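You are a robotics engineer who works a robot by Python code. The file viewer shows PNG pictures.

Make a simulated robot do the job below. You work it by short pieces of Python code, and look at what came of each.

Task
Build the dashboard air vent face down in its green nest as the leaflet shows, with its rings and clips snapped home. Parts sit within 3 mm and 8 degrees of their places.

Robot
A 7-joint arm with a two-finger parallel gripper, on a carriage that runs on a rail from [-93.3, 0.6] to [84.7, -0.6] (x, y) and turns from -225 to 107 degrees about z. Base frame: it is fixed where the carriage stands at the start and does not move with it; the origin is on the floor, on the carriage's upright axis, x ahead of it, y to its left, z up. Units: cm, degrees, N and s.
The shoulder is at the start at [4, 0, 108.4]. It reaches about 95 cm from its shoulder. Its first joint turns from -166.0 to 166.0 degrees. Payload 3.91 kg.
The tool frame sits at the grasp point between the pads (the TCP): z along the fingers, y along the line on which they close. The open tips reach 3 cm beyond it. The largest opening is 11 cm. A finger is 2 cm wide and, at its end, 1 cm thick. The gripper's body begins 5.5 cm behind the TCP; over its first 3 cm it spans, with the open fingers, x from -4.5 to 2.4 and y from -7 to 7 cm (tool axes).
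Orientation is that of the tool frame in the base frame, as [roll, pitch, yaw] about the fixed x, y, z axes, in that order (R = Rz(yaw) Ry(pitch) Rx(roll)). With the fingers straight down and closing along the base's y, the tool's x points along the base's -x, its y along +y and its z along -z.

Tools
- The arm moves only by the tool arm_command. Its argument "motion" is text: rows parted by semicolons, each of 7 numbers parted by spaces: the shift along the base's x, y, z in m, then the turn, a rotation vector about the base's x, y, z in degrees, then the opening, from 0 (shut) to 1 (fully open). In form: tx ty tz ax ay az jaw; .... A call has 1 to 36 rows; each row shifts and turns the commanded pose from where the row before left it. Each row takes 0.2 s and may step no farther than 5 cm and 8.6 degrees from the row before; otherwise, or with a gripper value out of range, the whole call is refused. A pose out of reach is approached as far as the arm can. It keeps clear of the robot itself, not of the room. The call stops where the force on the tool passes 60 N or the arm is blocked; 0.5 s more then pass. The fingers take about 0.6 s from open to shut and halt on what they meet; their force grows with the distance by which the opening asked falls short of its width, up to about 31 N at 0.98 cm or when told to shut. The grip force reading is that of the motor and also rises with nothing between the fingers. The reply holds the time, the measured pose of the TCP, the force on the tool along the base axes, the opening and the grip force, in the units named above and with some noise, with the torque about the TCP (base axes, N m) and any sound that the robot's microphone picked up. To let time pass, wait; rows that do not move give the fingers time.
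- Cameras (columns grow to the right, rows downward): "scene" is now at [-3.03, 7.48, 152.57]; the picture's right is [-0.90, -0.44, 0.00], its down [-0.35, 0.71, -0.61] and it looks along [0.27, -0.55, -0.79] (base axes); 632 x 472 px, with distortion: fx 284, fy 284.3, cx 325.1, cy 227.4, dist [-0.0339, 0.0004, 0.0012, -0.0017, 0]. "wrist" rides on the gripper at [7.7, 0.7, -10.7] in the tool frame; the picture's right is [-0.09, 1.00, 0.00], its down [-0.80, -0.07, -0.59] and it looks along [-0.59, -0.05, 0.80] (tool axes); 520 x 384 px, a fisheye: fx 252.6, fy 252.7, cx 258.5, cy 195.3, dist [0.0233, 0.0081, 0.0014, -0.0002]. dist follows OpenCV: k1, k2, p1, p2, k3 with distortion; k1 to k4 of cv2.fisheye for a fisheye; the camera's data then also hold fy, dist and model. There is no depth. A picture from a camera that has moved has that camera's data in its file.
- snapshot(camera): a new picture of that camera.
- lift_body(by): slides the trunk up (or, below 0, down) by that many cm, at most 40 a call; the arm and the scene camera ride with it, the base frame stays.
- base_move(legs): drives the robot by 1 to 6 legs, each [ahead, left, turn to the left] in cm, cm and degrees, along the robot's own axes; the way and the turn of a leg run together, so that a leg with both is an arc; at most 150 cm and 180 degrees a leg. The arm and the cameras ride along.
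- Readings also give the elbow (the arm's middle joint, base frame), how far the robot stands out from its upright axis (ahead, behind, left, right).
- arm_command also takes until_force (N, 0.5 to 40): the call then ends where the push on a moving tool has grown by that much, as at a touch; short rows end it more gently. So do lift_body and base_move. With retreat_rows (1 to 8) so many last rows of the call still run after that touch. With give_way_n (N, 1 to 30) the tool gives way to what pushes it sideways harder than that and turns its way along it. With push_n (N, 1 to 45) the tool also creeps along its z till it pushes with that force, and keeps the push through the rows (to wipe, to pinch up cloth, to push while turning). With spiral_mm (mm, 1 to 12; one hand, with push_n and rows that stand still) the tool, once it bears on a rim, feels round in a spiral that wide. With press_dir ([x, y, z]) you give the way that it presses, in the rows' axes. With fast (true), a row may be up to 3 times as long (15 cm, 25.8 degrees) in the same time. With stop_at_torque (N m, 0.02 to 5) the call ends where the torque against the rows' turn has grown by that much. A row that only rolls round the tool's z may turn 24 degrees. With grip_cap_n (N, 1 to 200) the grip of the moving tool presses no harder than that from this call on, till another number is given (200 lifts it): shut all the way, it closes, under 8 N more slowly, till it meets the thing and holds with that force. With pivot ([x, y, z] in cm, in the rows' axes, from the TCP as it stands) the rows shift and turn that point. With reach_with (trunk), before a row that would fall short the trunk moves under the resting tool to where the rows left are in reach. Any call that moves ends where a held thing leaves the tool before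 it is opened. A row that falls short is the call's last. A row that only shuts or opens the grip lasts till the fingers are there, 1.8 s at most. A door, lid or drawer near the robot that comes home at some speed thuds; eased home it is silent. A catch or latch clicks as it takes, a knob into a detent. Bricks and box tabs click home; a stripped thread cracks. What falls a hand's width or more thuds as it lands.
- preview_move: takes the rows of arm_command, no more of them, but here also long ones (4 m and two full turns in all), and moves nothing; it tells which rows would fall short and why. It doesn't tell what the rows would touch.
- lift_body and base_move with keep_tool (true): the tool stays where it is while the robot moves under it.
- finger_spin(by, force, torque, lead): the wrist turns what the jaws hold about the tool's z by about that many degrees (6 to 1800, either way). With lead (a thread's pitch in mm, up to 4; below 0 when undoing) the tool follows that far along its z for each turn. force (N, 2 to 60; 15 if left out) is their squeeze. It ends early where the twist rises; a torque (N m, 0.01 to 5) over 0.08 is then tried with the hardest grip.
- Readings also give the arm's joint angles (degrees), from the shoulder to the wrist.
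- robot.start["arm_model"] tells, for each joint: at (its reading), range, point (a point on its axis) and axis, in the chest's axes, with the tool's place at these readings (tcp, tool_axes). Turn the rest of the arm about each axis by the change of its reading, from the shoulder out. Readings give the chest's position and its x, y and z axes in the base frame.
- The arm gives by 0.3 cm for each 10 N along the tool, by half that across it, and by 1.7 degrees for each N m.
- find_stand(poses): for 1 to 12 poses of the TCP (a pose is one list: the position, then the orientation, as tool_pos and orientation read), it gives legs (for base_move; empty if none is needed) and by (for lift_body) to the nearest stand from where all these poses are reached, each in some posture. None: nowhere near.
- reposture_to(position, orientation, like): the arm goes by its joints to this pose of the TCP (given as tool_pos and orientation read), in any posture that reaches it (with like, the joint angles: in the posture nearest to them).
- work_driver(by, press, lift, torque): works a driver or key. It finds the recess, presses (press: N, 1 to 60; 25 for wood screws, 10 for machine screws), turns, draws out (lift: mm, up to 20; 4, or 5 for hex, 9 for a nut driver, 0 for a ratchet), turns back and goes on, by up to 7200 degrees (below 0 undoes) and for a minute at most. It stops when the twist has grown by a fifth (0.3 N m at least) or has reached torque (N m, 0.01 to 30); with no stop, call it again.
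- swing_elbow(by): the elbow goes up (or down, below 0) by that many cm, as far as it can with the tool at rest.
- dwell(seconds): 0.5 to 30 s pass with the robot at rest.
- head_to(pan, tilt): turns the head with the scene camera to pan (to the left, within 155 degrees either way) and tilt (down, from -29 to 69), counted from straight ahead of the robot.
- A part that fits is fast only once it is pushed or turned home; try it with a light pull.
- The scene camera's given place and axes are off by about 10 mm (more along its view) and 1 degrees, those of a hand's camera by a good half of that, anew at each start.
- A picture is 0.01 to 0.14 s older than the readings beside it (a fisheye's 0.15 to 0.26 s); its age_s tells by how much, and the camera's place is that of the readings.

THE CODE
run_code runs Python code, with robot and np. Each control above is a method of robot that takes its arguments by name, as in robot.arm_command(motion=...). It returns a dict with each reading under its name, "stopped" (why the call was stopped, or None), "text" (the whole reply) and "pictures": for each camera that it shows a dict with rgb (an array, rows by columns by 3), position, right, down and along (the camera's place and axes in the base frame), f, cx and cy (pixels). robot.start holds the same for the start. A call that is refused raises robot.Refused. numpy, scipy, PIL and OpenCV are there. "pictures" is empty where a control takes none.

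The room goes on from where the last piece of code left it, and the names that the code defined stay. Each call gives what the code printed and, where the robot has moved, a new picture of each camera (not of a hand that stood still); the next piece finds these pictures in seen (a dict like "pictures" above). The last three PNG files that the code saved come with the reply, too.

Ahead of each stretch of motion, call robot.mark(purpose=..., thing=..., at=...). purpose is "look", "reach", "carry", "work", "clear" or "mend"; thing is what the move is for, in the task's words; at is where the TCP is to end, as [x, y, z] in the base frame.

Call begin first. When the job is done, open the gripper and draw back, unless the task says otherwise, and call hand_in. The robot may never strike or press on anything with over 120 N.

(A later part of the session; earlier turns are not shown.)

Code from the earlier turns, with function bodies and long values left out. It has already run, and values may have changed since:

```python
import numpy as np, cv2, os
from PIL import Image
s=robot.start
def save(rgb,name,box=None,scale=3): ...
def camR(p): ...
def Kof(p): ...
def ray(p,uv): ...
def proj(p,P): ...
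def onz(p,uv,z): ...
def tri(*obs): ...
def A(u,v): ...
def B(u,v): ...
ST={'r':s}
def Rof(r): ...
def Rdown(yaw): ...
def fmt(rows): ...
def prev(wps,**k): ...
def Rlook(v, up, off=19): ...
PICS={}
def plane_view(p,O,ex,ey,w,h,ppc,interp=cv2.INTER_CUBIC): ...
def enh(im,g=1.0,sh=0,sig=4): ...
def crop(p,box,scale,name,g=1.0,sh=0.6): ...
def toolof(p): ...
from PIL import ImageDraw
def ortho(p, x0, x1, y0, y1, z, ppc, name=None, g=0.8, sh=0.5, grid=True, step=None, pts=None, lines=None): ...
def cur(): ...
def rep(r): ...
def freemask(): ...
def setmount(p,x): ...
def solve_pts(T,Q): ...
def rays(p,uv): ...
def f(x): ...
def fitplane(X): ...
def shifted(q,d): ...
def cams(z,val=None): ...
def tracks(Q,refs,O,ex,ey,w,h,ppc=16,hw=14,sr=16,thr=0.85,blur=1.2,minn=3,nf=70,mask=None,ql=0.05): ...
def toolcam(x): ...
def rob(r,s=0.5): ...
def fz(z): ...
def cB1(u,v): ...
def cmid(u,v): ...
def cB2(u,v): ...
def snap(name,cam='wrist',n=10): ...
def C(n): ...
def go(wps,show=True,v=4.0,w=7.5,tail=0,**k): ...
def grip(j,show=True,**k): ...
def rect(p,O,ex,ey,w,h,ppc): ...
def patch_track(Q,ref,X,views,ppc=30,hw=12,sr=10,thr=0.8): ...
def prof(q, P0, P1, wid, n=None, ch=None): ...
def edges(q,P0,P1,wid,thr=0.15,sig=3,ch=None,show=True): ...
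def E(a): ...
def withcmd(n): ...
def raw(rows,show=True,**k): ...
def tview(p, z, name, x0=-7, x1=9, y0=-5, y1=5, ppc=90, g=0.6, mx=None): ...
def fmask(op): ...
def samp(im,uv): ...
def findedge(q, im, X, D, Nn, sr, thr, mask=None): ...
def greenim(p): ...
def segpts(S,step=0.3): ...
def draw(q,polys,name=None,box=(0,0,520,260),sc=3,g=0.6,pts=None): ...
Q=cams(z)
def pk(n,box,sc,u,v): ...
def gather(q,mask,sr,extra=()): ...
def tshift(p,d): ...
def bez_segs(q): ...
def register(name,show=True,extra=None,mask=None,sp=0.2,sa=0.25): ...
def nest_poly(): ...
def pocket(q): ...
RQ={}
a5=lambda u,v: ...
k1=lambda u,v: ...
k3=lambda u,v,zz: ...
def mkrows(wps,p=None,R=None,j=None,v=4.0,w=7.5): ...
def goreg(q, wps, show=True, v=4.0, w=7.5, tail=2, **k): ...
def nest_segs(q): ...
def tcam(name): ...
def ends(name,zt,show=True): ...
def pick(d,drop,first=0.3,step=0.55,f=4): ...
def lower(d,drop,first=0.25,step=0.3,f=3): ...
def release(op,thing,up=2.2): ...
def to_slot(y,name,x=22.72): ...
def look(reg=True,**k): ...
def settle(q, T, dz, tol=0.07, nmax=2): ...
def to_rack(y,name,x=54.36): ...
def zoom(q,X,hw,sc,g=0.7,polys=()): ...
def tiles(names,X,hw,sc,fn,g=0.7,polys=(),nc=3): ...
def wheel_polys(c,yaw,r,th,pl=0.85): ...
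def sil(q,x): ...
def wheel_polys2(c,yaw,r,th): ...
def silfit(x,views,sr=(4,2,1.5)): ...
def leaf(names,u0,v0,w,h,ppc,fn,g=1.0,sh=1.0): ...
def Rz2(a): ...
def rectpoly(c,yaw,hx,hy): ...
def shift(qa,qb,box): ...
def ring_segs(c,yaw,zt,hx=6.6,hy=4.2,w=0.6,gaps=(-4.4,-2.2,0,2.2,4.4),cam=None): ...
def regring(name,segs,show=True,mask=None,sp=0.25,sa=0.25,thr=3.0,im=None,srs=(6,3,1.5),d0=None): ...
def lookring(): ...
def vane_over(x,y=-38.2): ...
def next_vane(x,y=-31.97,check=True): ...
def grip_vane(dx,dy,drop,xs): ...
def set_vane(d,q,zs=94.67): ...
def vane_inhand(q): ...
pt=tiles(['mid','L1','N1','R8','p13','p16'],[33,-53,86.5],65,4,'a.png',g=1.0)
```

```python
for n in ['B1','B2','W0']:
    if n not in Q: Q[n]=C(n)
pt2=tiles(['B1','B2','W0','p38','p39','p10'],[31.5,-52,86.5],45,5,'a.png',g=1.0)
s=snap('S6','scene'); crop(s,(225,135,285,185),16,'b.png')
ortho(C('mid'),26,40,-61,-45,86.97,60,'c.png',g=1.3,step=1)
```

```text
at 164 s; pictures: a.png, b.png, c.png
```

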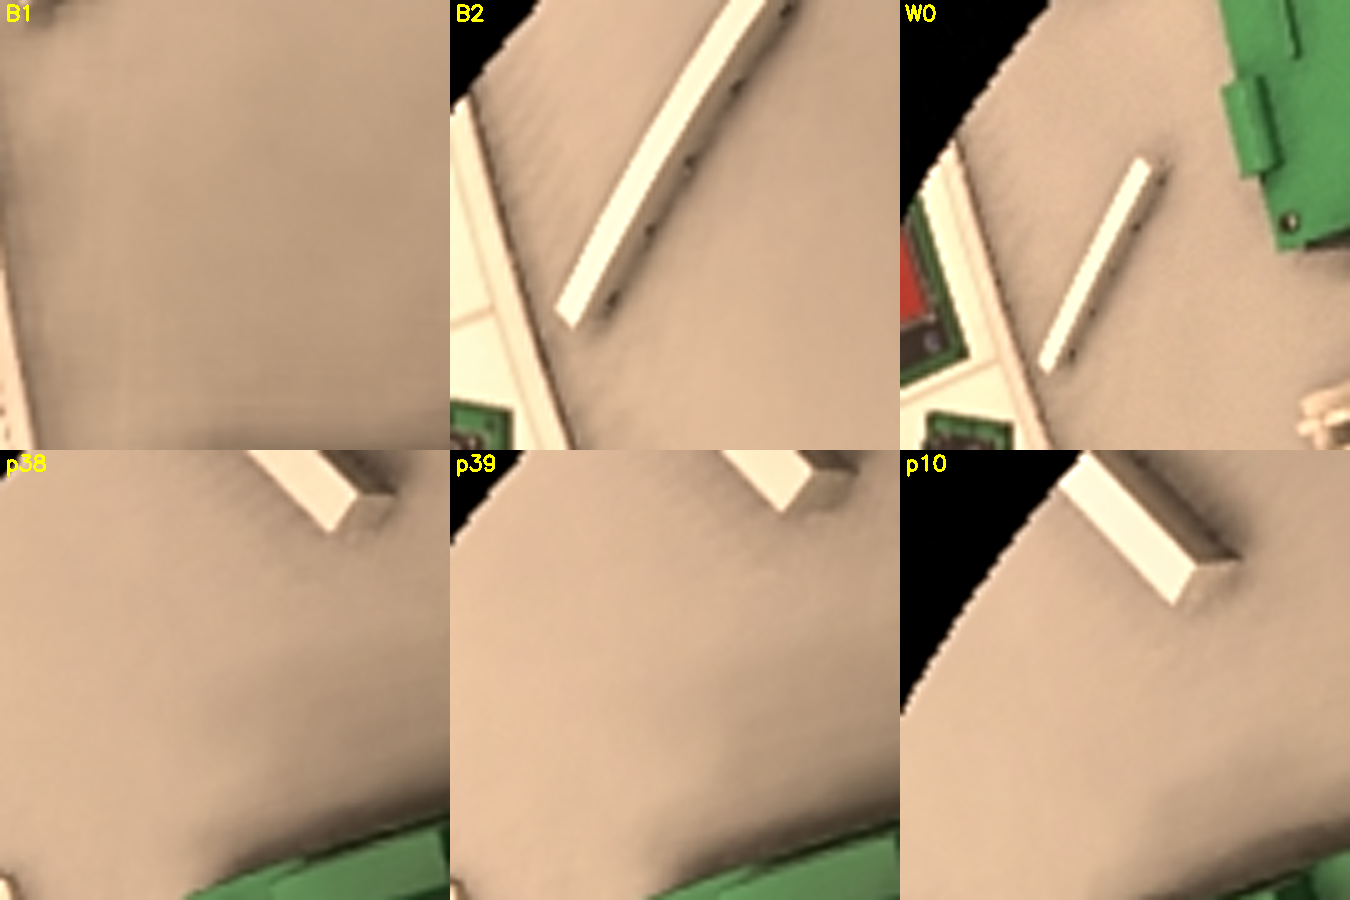

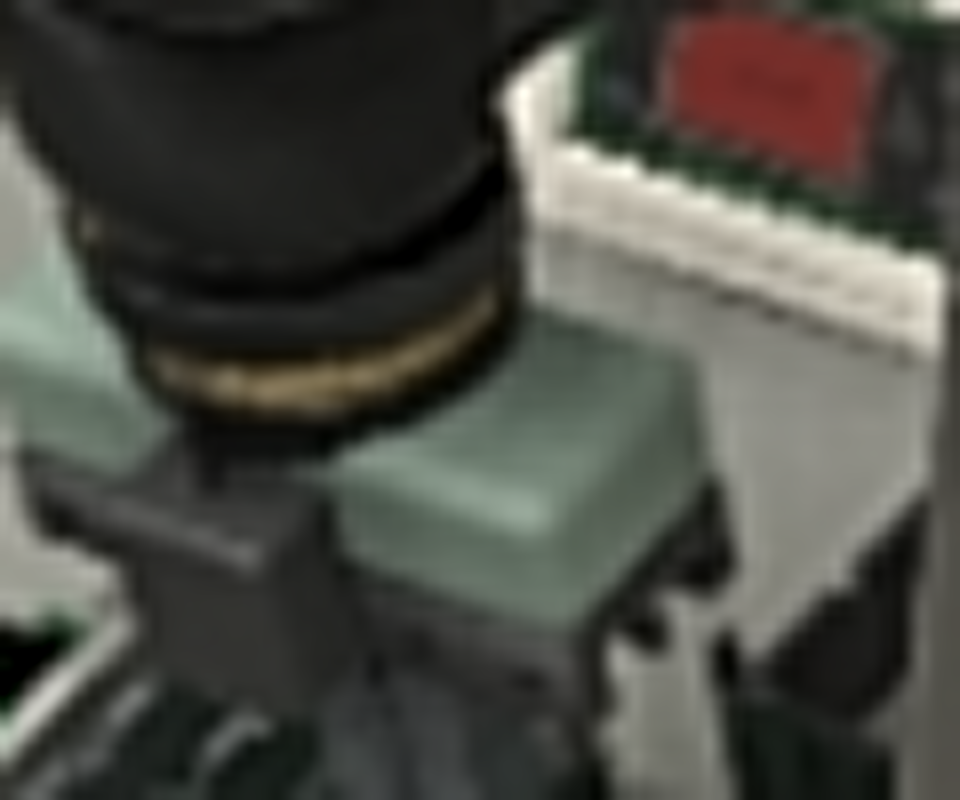

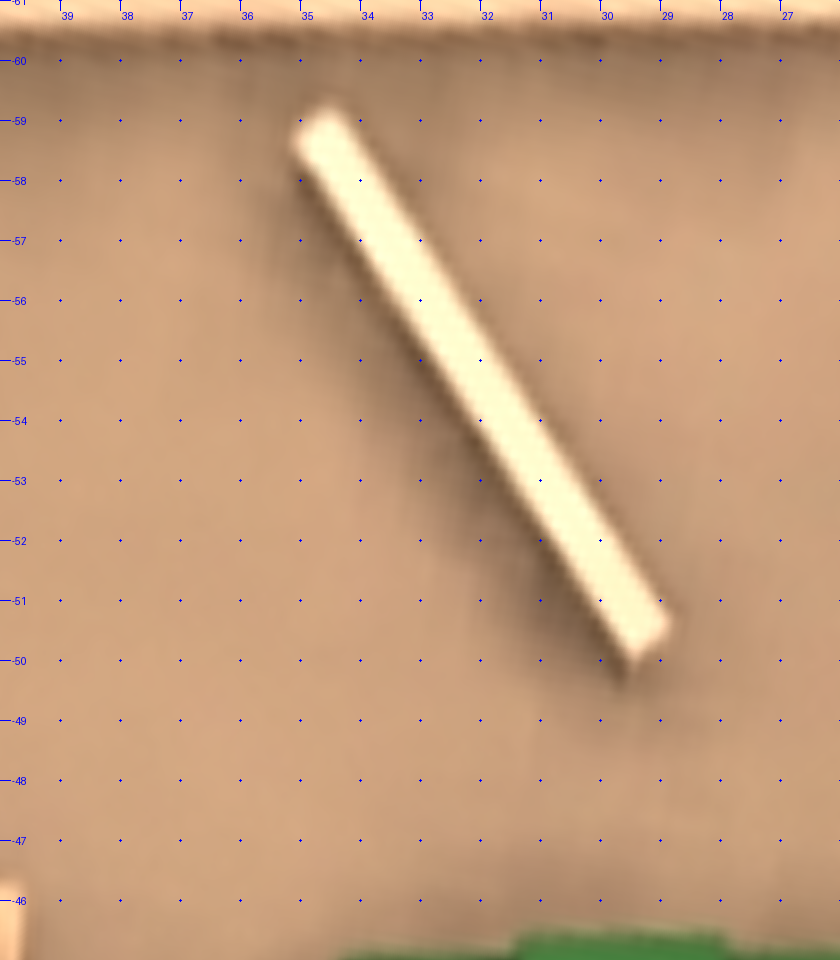

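```python
qb=Q['B2']
A=onz(*pt2('B2',573,329),86.97); B=onz(*pt2('B2',762,8),86.97); print(A,B, onz(*pt2('B2',557,308),86.97))
e=(B-A)/np.linalg.norm(B-A); print(np.degrees(np.arctan2(e[1],e[0])))
im=plane_view(qb,A-e*0.5+[0,0,0.5],e,[0,0,-1],11.5,2.2,120); I=Image.fromarray(enh(im,1.3,0.8,8)); d=ImageDraw.Draw(I)
for k in range(0,11): d.line([((k+0.5)*120,0),((k+0.5)*120,20)],fill=(0,0,255)); d.text(((k+0.5)*120+3,10),str(k),fill=(0,0,255))
for k in np.arange(0,1.3,0.2): d.line([(0,(k+0.5)*120),(20,(k+0.5)*120)],fill=(0,0,255))
I.save('a.png')
ortho(Q['mid'],26,40,-61,-45,86.97,60,'c.png',g=1.3,step=1)
ortho(RQ['p39'],14.5,30.5,-44,-32,92.3,90,'b.png',g=0.7,step=1)
```

```text
[ 35.68 -56.64  86.97] [ 30.51 -48.88  86.97] [ 35.02 -56.97  86.97]
123.69033185936529
at 164 s; pictures: a.png, c.png, b.png
```

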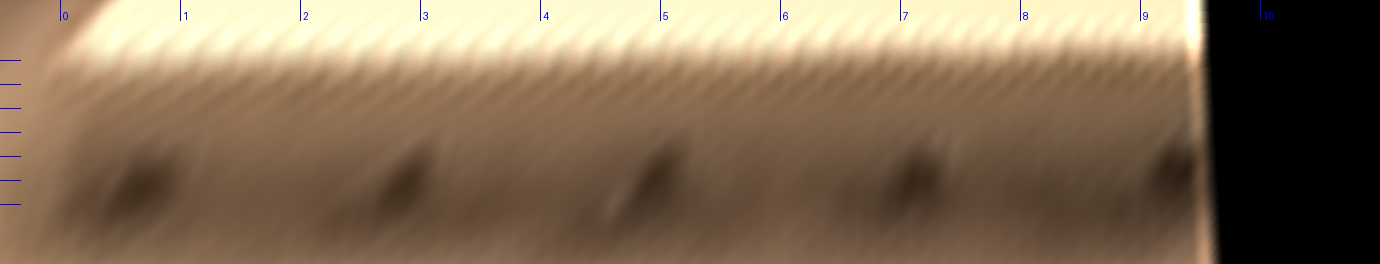

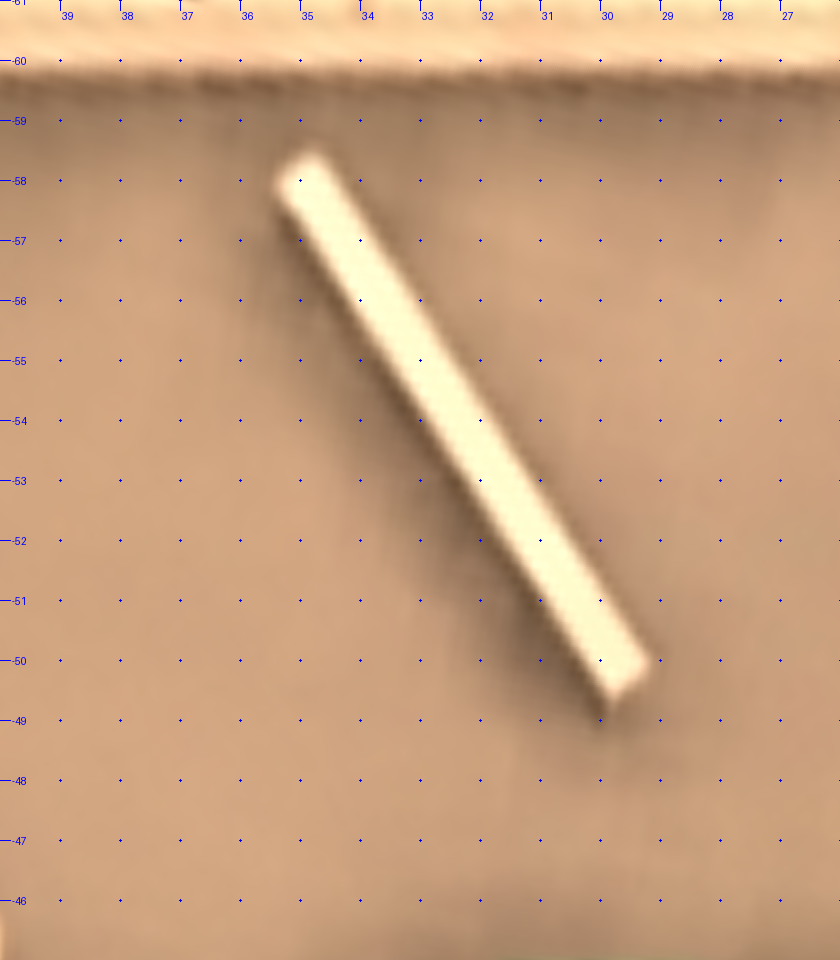

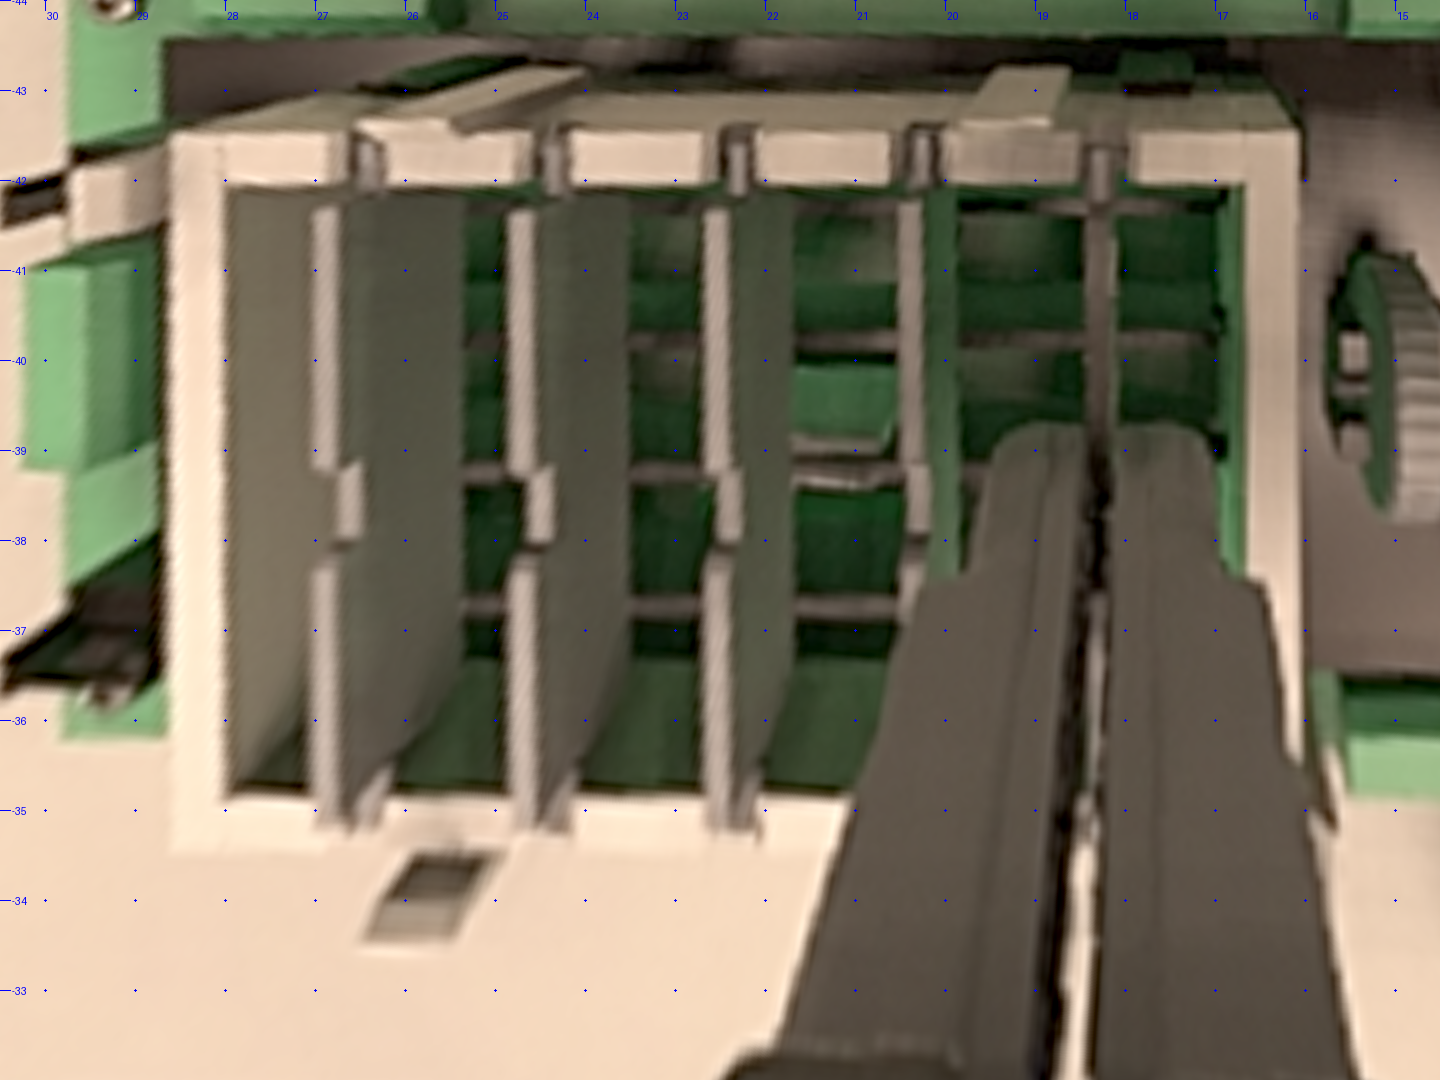

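```python
BC=np.array([32.3,-53.95]); BY=-57.0
t,R=cur()
wpsB=[([22,-42,98.5],Rdown(40),None),([29,-50,97.5],Rdown(-30),2.2/11),([BC[0],BC[1],94.0],Rdown(BY),None),([BC[0],BC[1],92.0],None,None,0.7)]
prev([(t+[0,0,2.0],None,None,1.0)]+wpsB)
release(0.8,'vane')
go([(t+[0,0,2.2],None,None,1.1)],tail=2); q=lookring(); ortho(q,14.5,30.5,-44,-32,92.2,90,'b.png',g=0.7,step=1)
for y in (-40.5,-38.4,-36.5): edges(q,[17,y,92.2],[28,y,92.2],[0,0.15,0],thr=0.3)
```

```text
every row is in reach
t 165.3 TCP [ 17.98 -37.87  96.95] tilt/yaw [-0.04 -0.01 90.41] F [0.7, 0.0, 0.9] T [0.04, -0.01, 0.0] open 0.81 grip 0.1 | stopped: None
   > mean force: [0.02, 0.15, 0.02]
p40 n 165 d [ 0.25 -0.28  0.11 -0.11  0.04 -0.38] rms 0.19 sd [0.03 0.02 0.04 0.18 0.22 0.1 ] TCP [ 18.24 -38.15  97.06] yaw 90.03
[(18.04, 3.8), (18.34, -3.9), (20.27, 4.3), (20.52, -4.9), (22.44, 6.0), (22.7, -7.0), (24.63, 5.2), (24.89, -6.4), (26.83, 6.2), (27.09, -4.9)]
[(18.3, -3.9), (20.19, 3.2), (20.42, -4.5), (22.32, 5.7), (22.55, -4.5), (24.45, 6.1), (24.7, -7.0), (26.61, 5.0), (26.85, -4.7)]
[(18.05, 7.1), (18.35, -6.9), (18.78, 3.1), (20.53, -4.8), (21.8, 3.0), (22.44, 5.5), (22.7, -7.9), (24.63, 6.5), (24.88, -8.4), (26.83, 5.8), (27.09, -5.5)]
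at 165 s; pictures: scene, wrist, b.png
```

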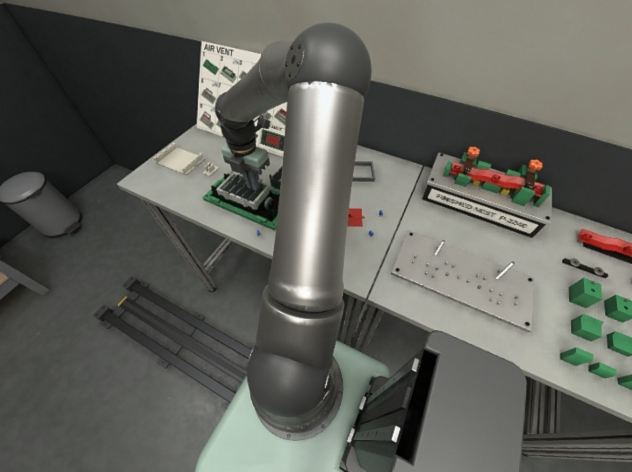

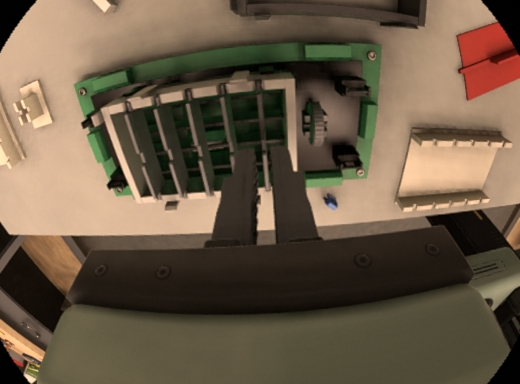

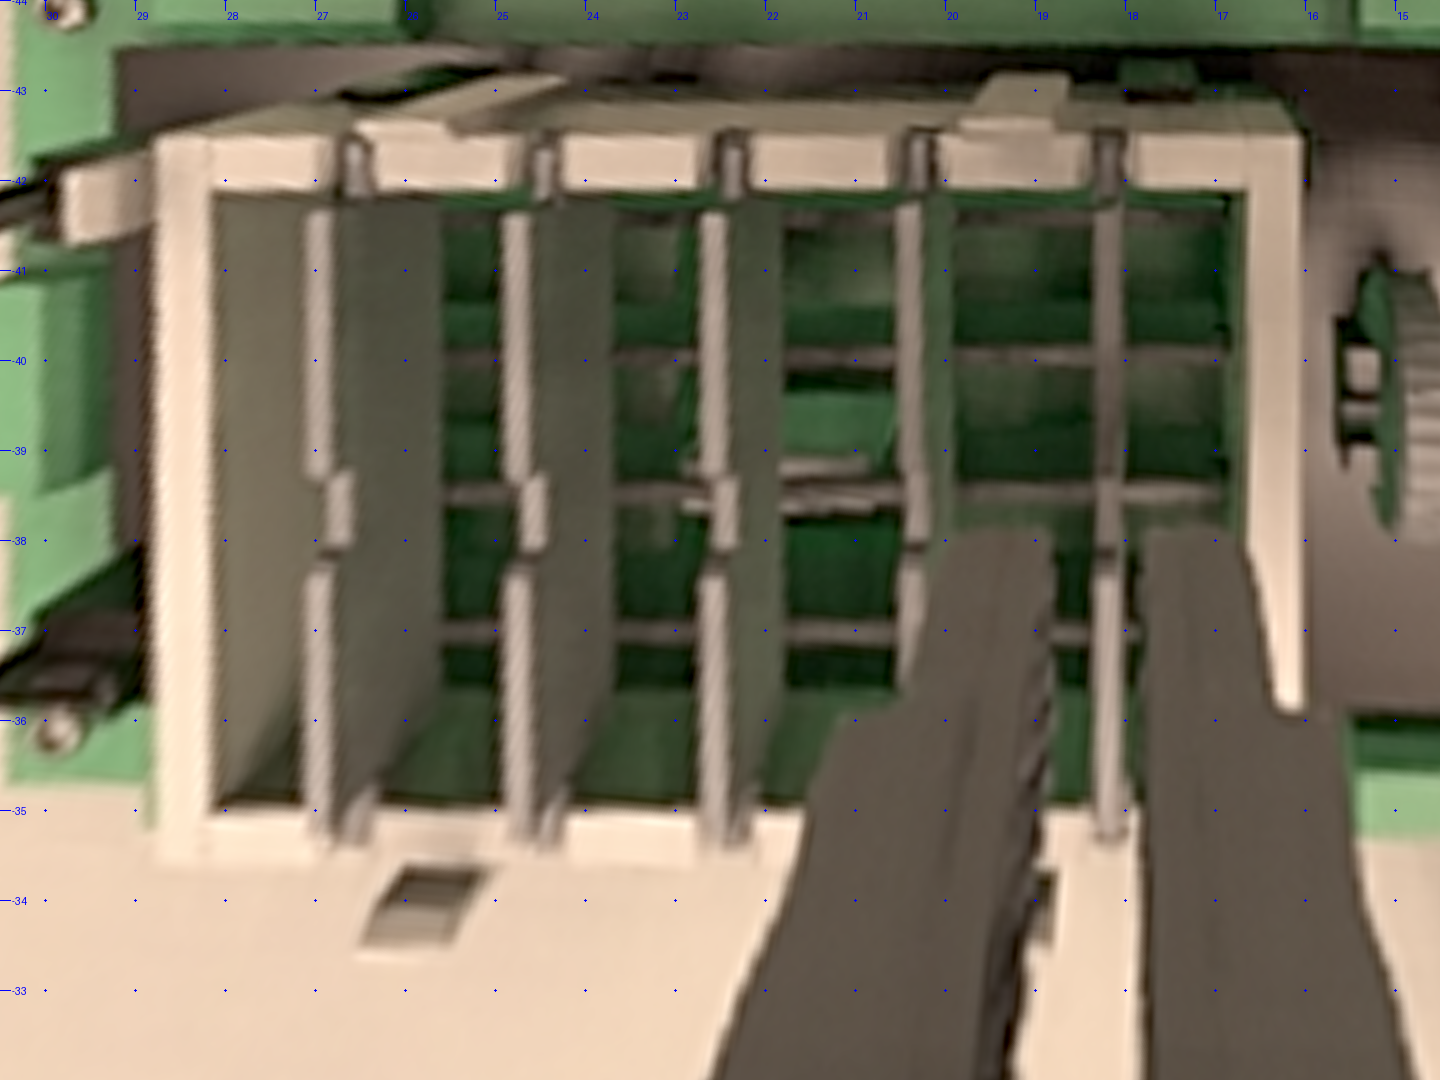

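```python
robot.mark(purpose='reach',thing='link bar',at=[BC[0],BC[1],89.5])
go([([20,-40.5,99.0],Rdown(65),None),([28,-49.5,98.0],Rdown(-20),2.2/11),([BC[0],BC[1],93.5],Rdown(BY),None),([BC[0],BC[1],91.5],None,None,0.7)],tail=2,w=8.3)
q=look(reg=False); zz=q['tcp'][2]-86.97
qt=tview(PICS[q['name']],zz,'a.png',x0=-7,x1=7,y0=-3,y1=3,ppc=100,g=1.0); print(zz,ST['r']['joint angles'])
for x in (-4.5,-2,0.5,3): edges(qt,[x,-0.8,-zz],[x,0.8,-zz],[0.2,0,0],thr=0.4)
edges(qt,[-6,0,-zz],[6,0,-zz],[0,0.1,0],thr=0.3)
```

```text
t 170.4 TCP [ 32.22 -53.94  91.54] tilt/yaw [  0.1   -0.04 -57.09] F [-0.1, -0.5, -0.3] T [0.0, 0.03, 0.02] open 2.22 grip 0.1 | stopped: None
   > mean force: [0.35, -0.08, 0.12]
4.574266556826501 [49.9, 74.1, 10.9, 27.6, -10.6, 78.7, 12.5]
[(-0.03, -11.0)]
[(-0.03, -7.4)]
[(-0.03, -5.3)]
[(-0.78, 2.4), (0.0, -4.9)]
[(-5.57, -0.7), (-5.44, 2.0), (-4.49, -1.0), (-2.95, -1.1), (-1.4, -1.1), (-0.49, -1.1), (1.83, 0.8), (4.96, -2.2)]
at 170 s; pictures: scene, wrist, a.png
```

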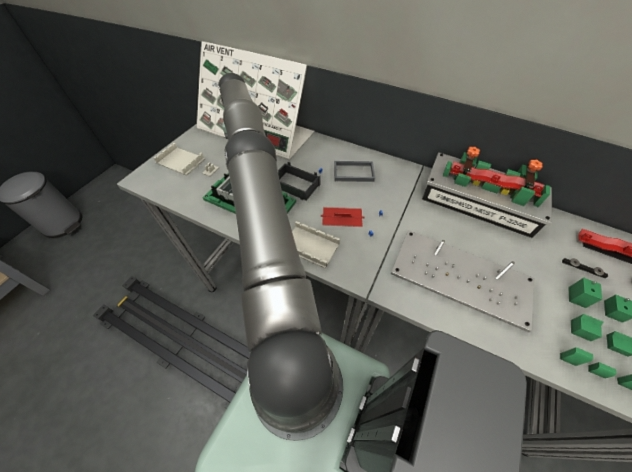

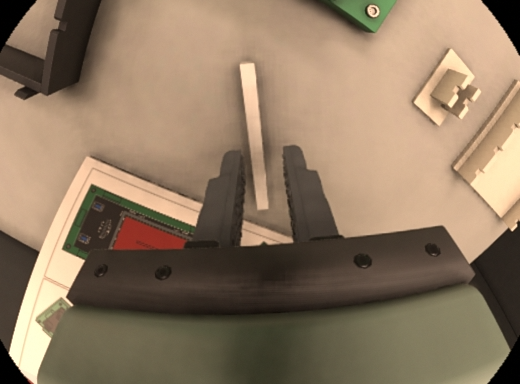

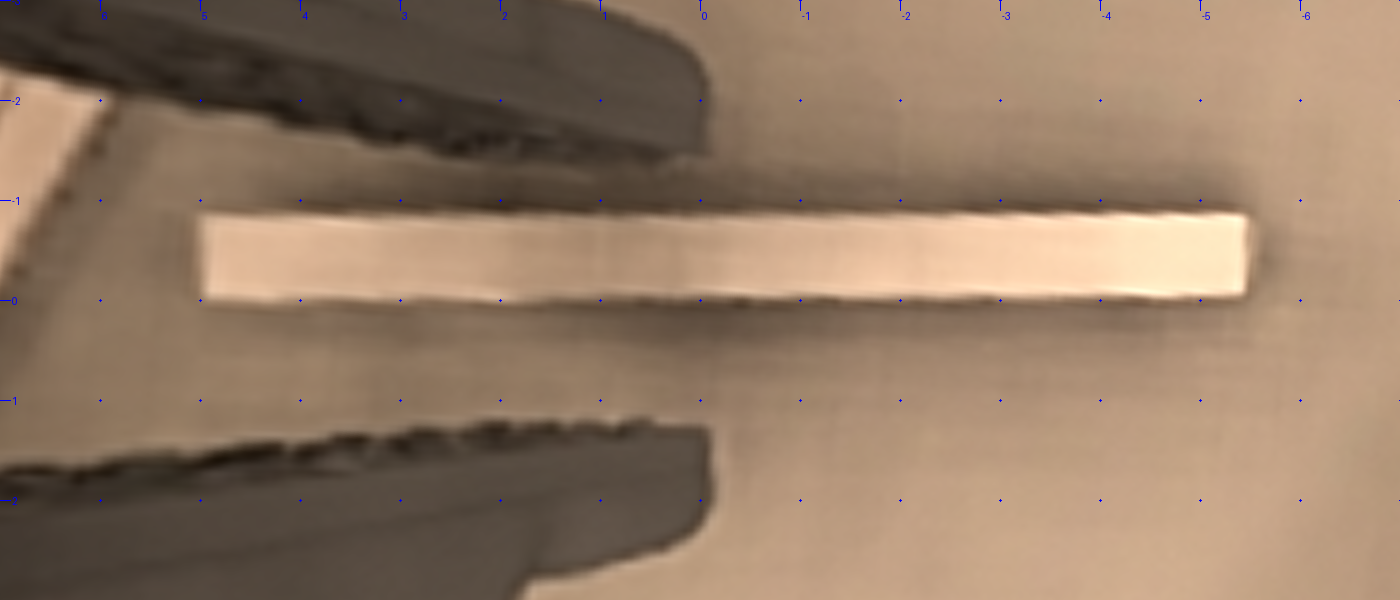

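```python
def barlen(q,z=86.97):
    # find the bright bar in an ortho view
    ppc=40; im=plane_view(q,[40,-59.3 if q is Q['mid'] else -60,z],[-1,0,0],[0,1,0],14,10.6,ppc).mean(2)
    hi=np.percentile(im,97); lo=np.median(im); m=(im>(hi+lo)/2).astype(np.uint8)
    n,lab,st,ce=cv2.connectedComponentsWithStats(m); k=1+np.argmax(st[1:,4])
    P=np.argwhere(lab==k)[:,::-1]/ppc; c=P.mean(0); u,s,vt=np.linalg.svd(P-c,full_matrices=False)
    return np.round(s/np.sqrt(len(P))*np.sqrt(12),3)
print(barlen(Q['mid']),barlen(Q['L1']),barlen(C('L1')))
print(Q['mid']['position'],Q['L1']['position'])
qn=register(q['name']); print(qn['tcp'])
```

```text
[10.14  0.8 ] [10.21  0.77] [10.35  0.78]
[ 33.53 -28.33 126.22] [ 31.73 -47.44 113.68]
p41 n 6 d [-0.   -0.24 -0.06 -0.05  0.   -0.02] rms 0.09 sd [0.2  0.06 0.2  0.25 0.25 0.25] TCP [ 32.22 -54.18  91.49]
[ 32.22 -54.18  91.49]
at 170 s; pictures: none, as the robot has not moved
```

```python
r=pick([-0.49,0.04],1.9,step=0.55,f=3)
q=look(reg=False)
qt=tview(PICS[q['name']],2.5,'a.png',x0=-7,x1=7,y0=-3,y1=3,ppc=100,g=1.0)
zz=2.5
for x in (-4.5,-2): edges(qt,[x,-0.8,-zz],[x,0.8,-zz],[0.2,0,0],thr=0.4)
edges(qt,[-6,-0.1,-zz],[6,-0.1,-zz],[0,0.1,0],thr=0.3)
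```

```text
t 171.6 TCP [ 31.86 -53.94  89.59] tilt/yaw [  0.13   0.07 -57.25] F [-0.7, 0.4, 0.1] T [0.0, 0.01, -0.01] open 2.22 grip 0.0 | stopped: None
t 172.2 TCP [ 31.85 -53.93  89.61] tilt/yaw [  0.13   0.04 -57.25] F [0.4, 0.3, -0.4] T [0.02, 0.02, 0.01] open 0.68 grip 31.0 | stopped: None
   > mean force: [0.06, -0.02, -0.09]
[(-0.51, 11.0), (0.29, -9.9)]
[(-0.47, 9.3), (0.34, -7.3)]
[(-5.1, 8.7), (5.25, -4.2)]
at 172 s; pictures: scene, wrist, a.png
```

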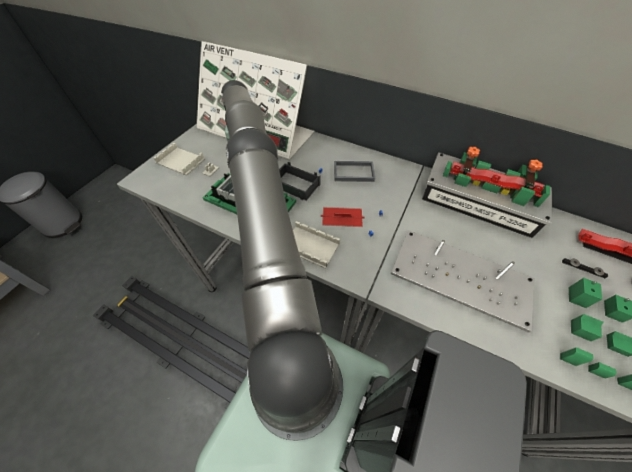

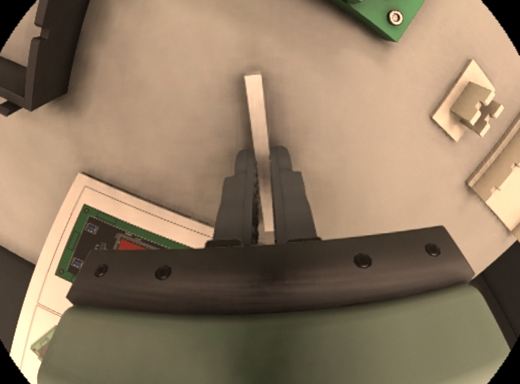

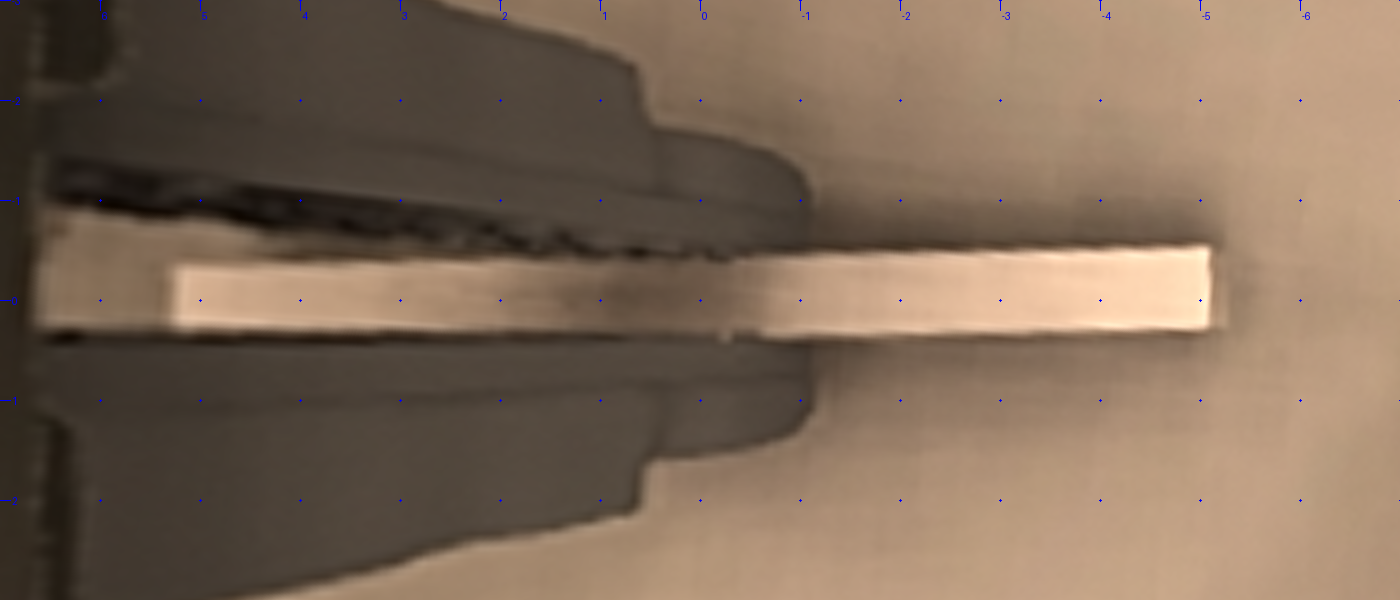

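```python
robot.mark(purpose='carry',thing='link bar',at=[22.55,-38.16,95.2])
t,R=cur()
go([(t+[0,0,2.0],None,None,2.0),(t+[-1.0,2.0,7.0],Rdown(-45),None),([24.0,-41.0,98.6],Rdown(-5),None),([22.5,-38.1,97.8],Rdown(-0.7),None),([22.5,-38.1,96.5],None,None,0.65)],tail=2)
q=lookring(); ortho(q,14.5,30.5,-44,-32,92.2,90,'b.png',g=0.7,step=1)
qt=tview(PICS[q['name']],2.5,'a.png',x0=-7,x1=7,y0=-3,y1=3,ppc=100,g=1.0)
zz=2.5
for x in (-4.5,-2): edges(qt,[x,-0.8,-zz],[x,0.8,-zz],[0.2,0,0],thr=0.4)
edges(qt,[-6,-0.1,-zz],[6,-0.1,-zz],[0,0.1,0],thr=0.3)
```

```text
t 175.1 TCP [ 22.4  -38.03  96.45] tilt/yaw [-0.14 -0.09 -0.8 ] F [-0.2, 1.1, 0.0] T [0.02, 0.0, 0.01] open 0.68 grip 30.9 | stopped: None
   > mean force: [-0.03, 0.31, -0.19]
p43 n 138 d [ 0.18 -0.09  0.12 -0.01  0.1  -0.37] rms 0.22 sd [0.02 0.03 0.02 0.25 0.21 0.1 ] TCP [ 22.57 -38.12  96.58] yaw -1.17
[(-0.48, 14.2), (0.35, -17.4)]
[(-0.47, 11.7), (0.37, -12.5), (0.77, 5.1)]
[(-5.3, 9.9), (-5.1, 6.9), (5.25, -6.8), (5.74, 3.8)]
at 175 s; pictures: scene, wrist, b.png, a.png
```

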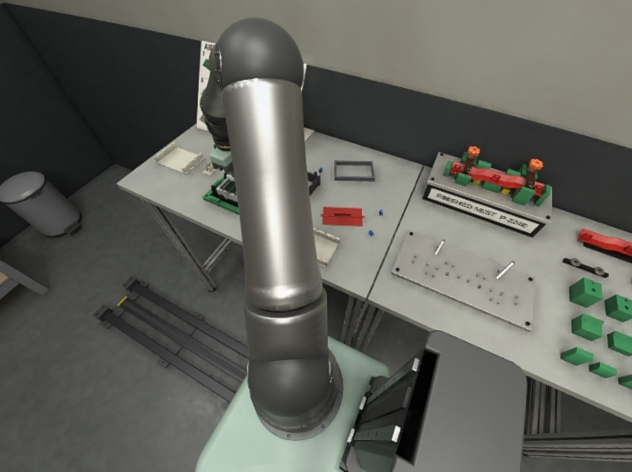

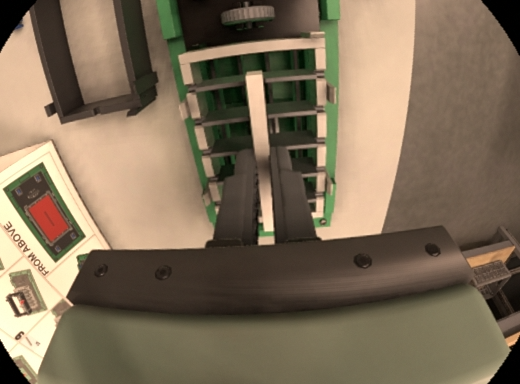

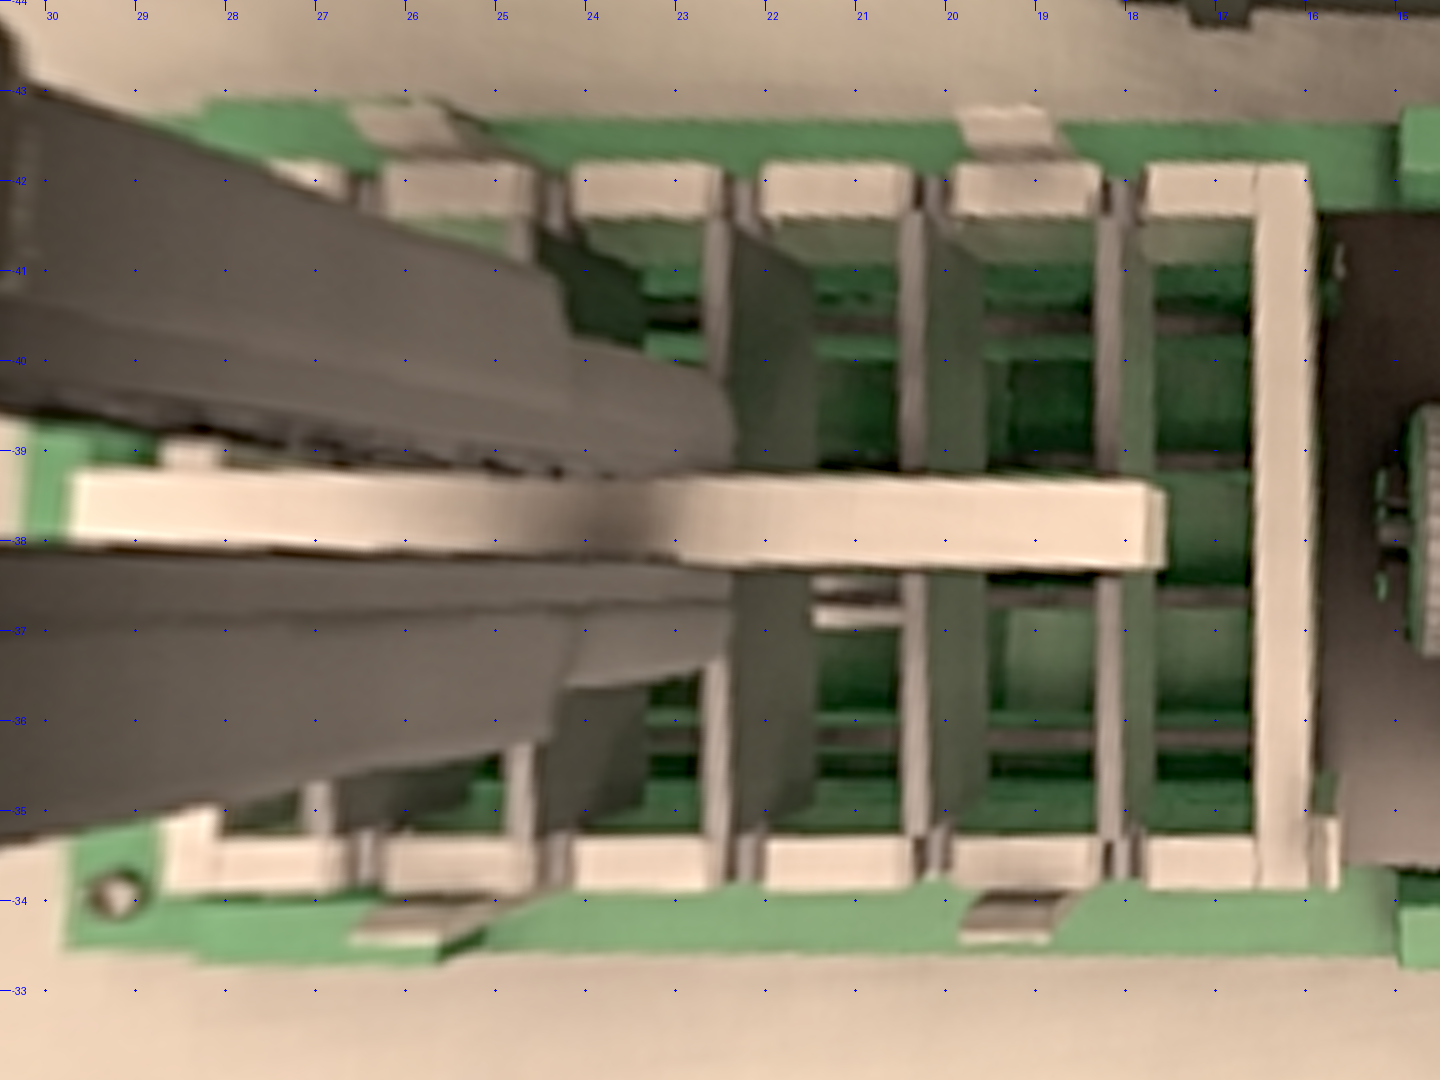

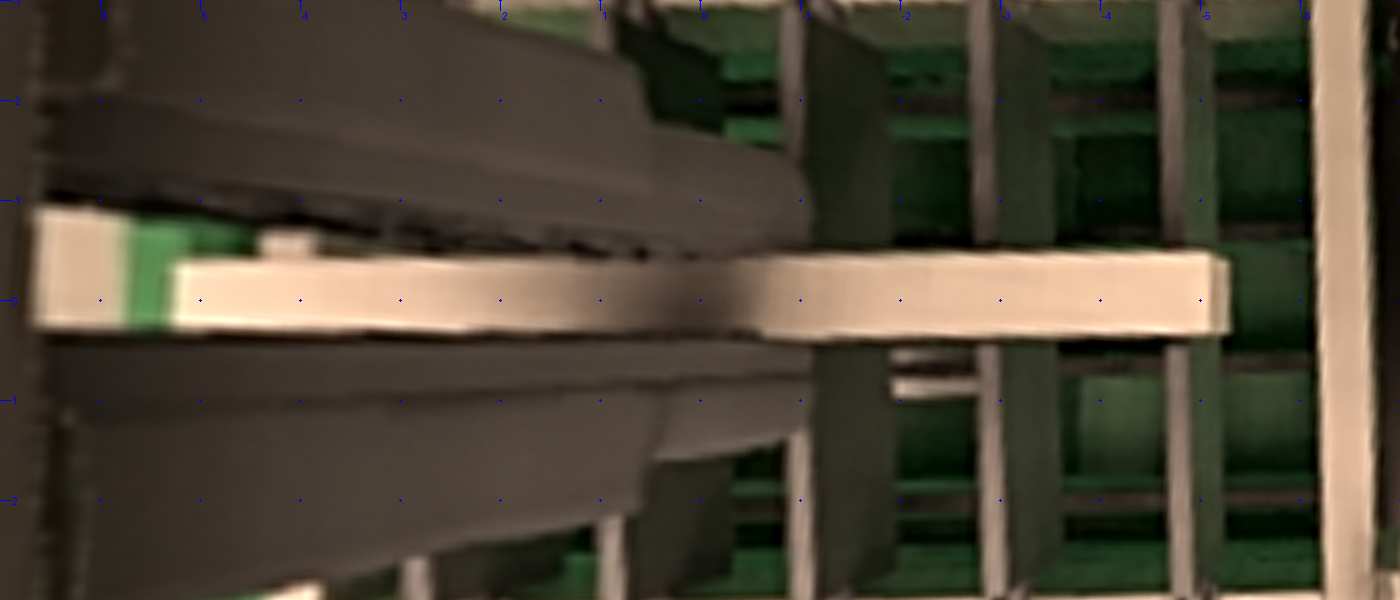

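```python
raw([[-0.03,-0.04,-0.25,0,0,0.7],[0,0,-0.25],[0,0,0],[0,0,0]],until_force=2)
q=lookring(); ortho(q,14.5,30.5,-42.5,-34,92.2,90,'b.png',g=0.7,step=1)
zt=q['tcp'][2]-2.45
for x in (18.0,20.0,21.3,26.5): edges(q,[x,-39,zt],[x,-37.4,zt],[0.15,0,0],thr=0.4)
edges(q,[16.8,-38.25,zt],[28.5,-38.25,zt],[0,0.1,0],thr=0.3)
for y in (-36.0,): edges(q,[17,y,92.2],[24,y,92.2],[0,0.15,0],thr=0.3)
```

```text
t 176.1 TCP [ 22.4  -38.13  95.82] tilt/yaw [-0.12 -0.05  0.14] F [0.3, -0.3, 0.0] T [0.01, 0.0, 0.0] open 0.68 grip 31.3 | stopped: None
   > mean force: [0.08, -0.13, -0.23]
p44 n 138 d [ 0.15 -0.11  0.16 -0.    0.11 -0.46] rms 0.18 sd [0.02 0.02 0.02 0.25 0.2  0.1 ] TCP [ 22.55 -38.24  95.97] yaw -0.32
[(-38.7, 15.4), (-37.88, -17.0)]
[(-38.7, 14.5), (-37.86, -15.8)]
[(-38.68, 9.4), (-37.85, -9.4)]
[(-38.68, 9.8), (-37.97, -12.4)]
[(17.25, 10.3), (17.45, 6.9), (27.76, -9.2)]
[(18.05, 5.5), (18.29, -7.8), (20.21, 5.2), (20.46, -6.3), (22.42, 4.7), (22.65, -5.2)]
at 176 s; pictures: scene, wrist, b.png
```

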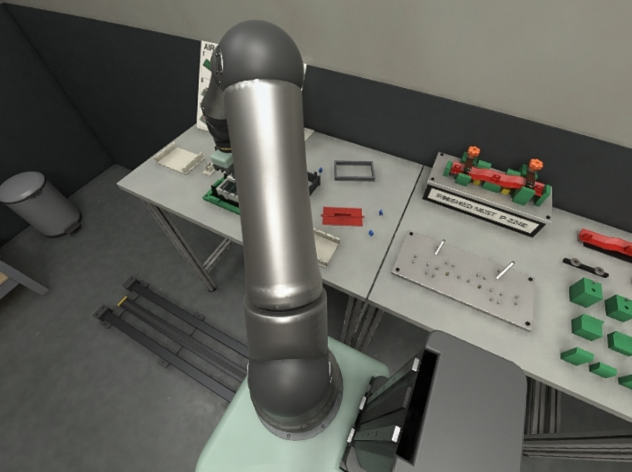

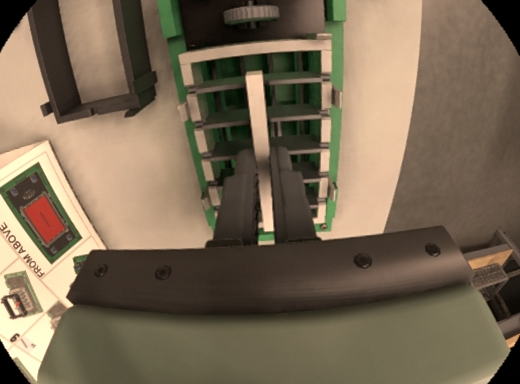

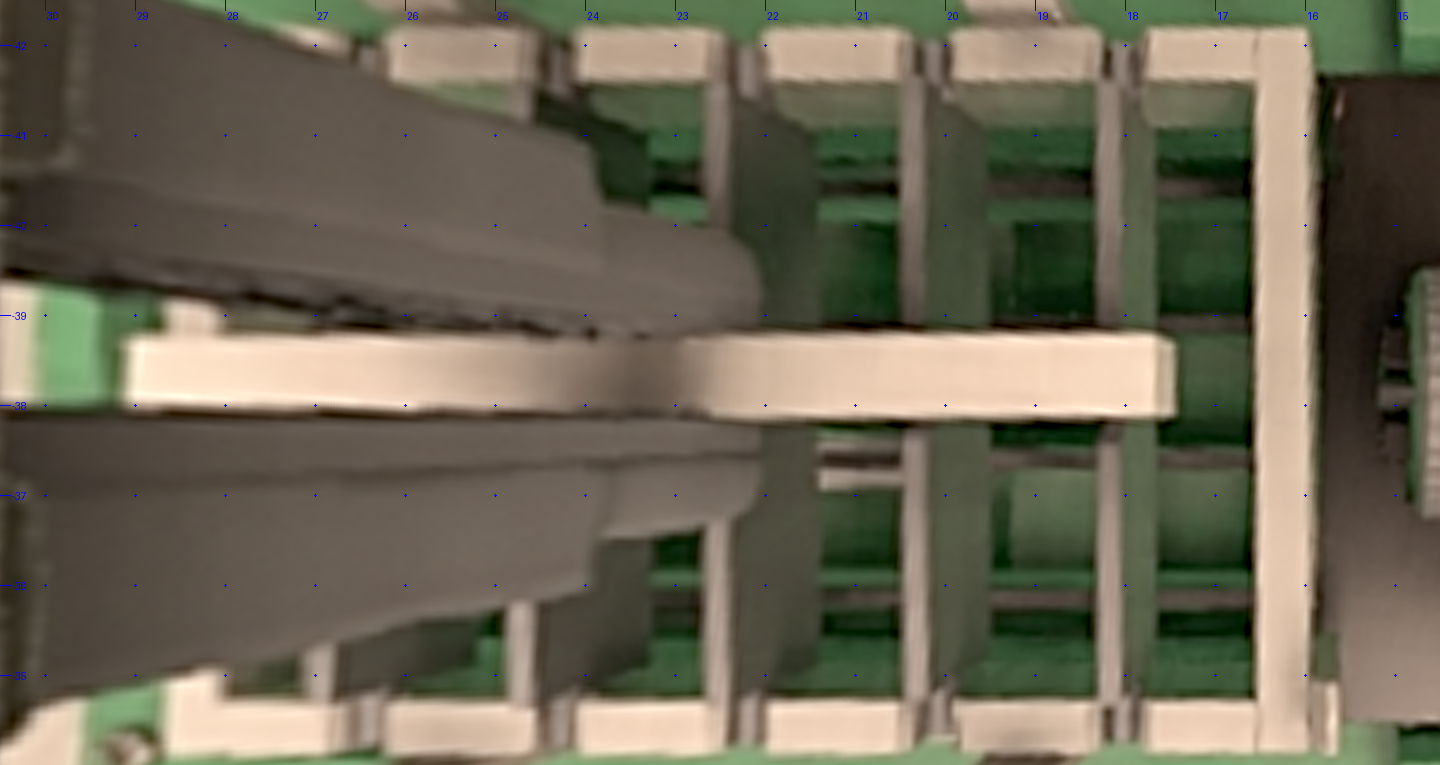

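```python
r=lower([-0.03,0.08],1.15,first=0.1,step=0.2,f=2.5)
q=lookring(); ortho(q,14.5,30.5,-42.5,-34,92.2,90,'b.png',g=0.7,step=1)
zt=q['tcp'][2]-2.45
for x in (18.0,20.0,21.3,26.5): edges(q,[x,-39,zt],[x,-37.4,zt],[0.15,0,0],thr=0.4)
edges(q,[16.8,-38.25,zt],[28.5,-38.25,zt],[0,0.1,0],thr=0.3)
for y in (-36.0,): edges(q,[17,y,92.2],[24,y,92.2],[0,0.15,0],thr=0.3)
```

```text
t 178.3 TCP [ 22.42 -38.14  95.22] tilt/yaw [-0.08 -0.06  0.08] F [0.0, 0.2, 0.8] T [0.0, 0.01, -0.01] open 0.68 grip 31.2 | stopped: None
   > mean force: [-0.5, -0.14, 0.07]
   > a touch in row 6; it went on from row 8
p45 n 138 d [ 0.13 -0.    0.03  0.01  0.11 -0.41] rms 0.15 sd [0.01 0.02 0.02 0.25 0.18 0.1 ] TCP [ 22.55 -38.15  95.25] yaw -0.34
[(-38.6, 14.5), (-37.78, -15.9)]
[(-38.6, 13.9), (-37.77, -14.1)]
[(-38.59, 9.8), (-37.76, -9.2)]
[(-38.58, 10.3), (-37.87, -12.1)]
[(17.25, 7.5), (17.44, 8.7), (28.0, -7.2)]
[(18.04, 5.8), (18.29, -6.8), (20.2, 6.2), (20.47, -6.5), (22.41, 5.6), (22.65, -6.5)]
at 178 s; pictures: scene, wrist, b.png
```

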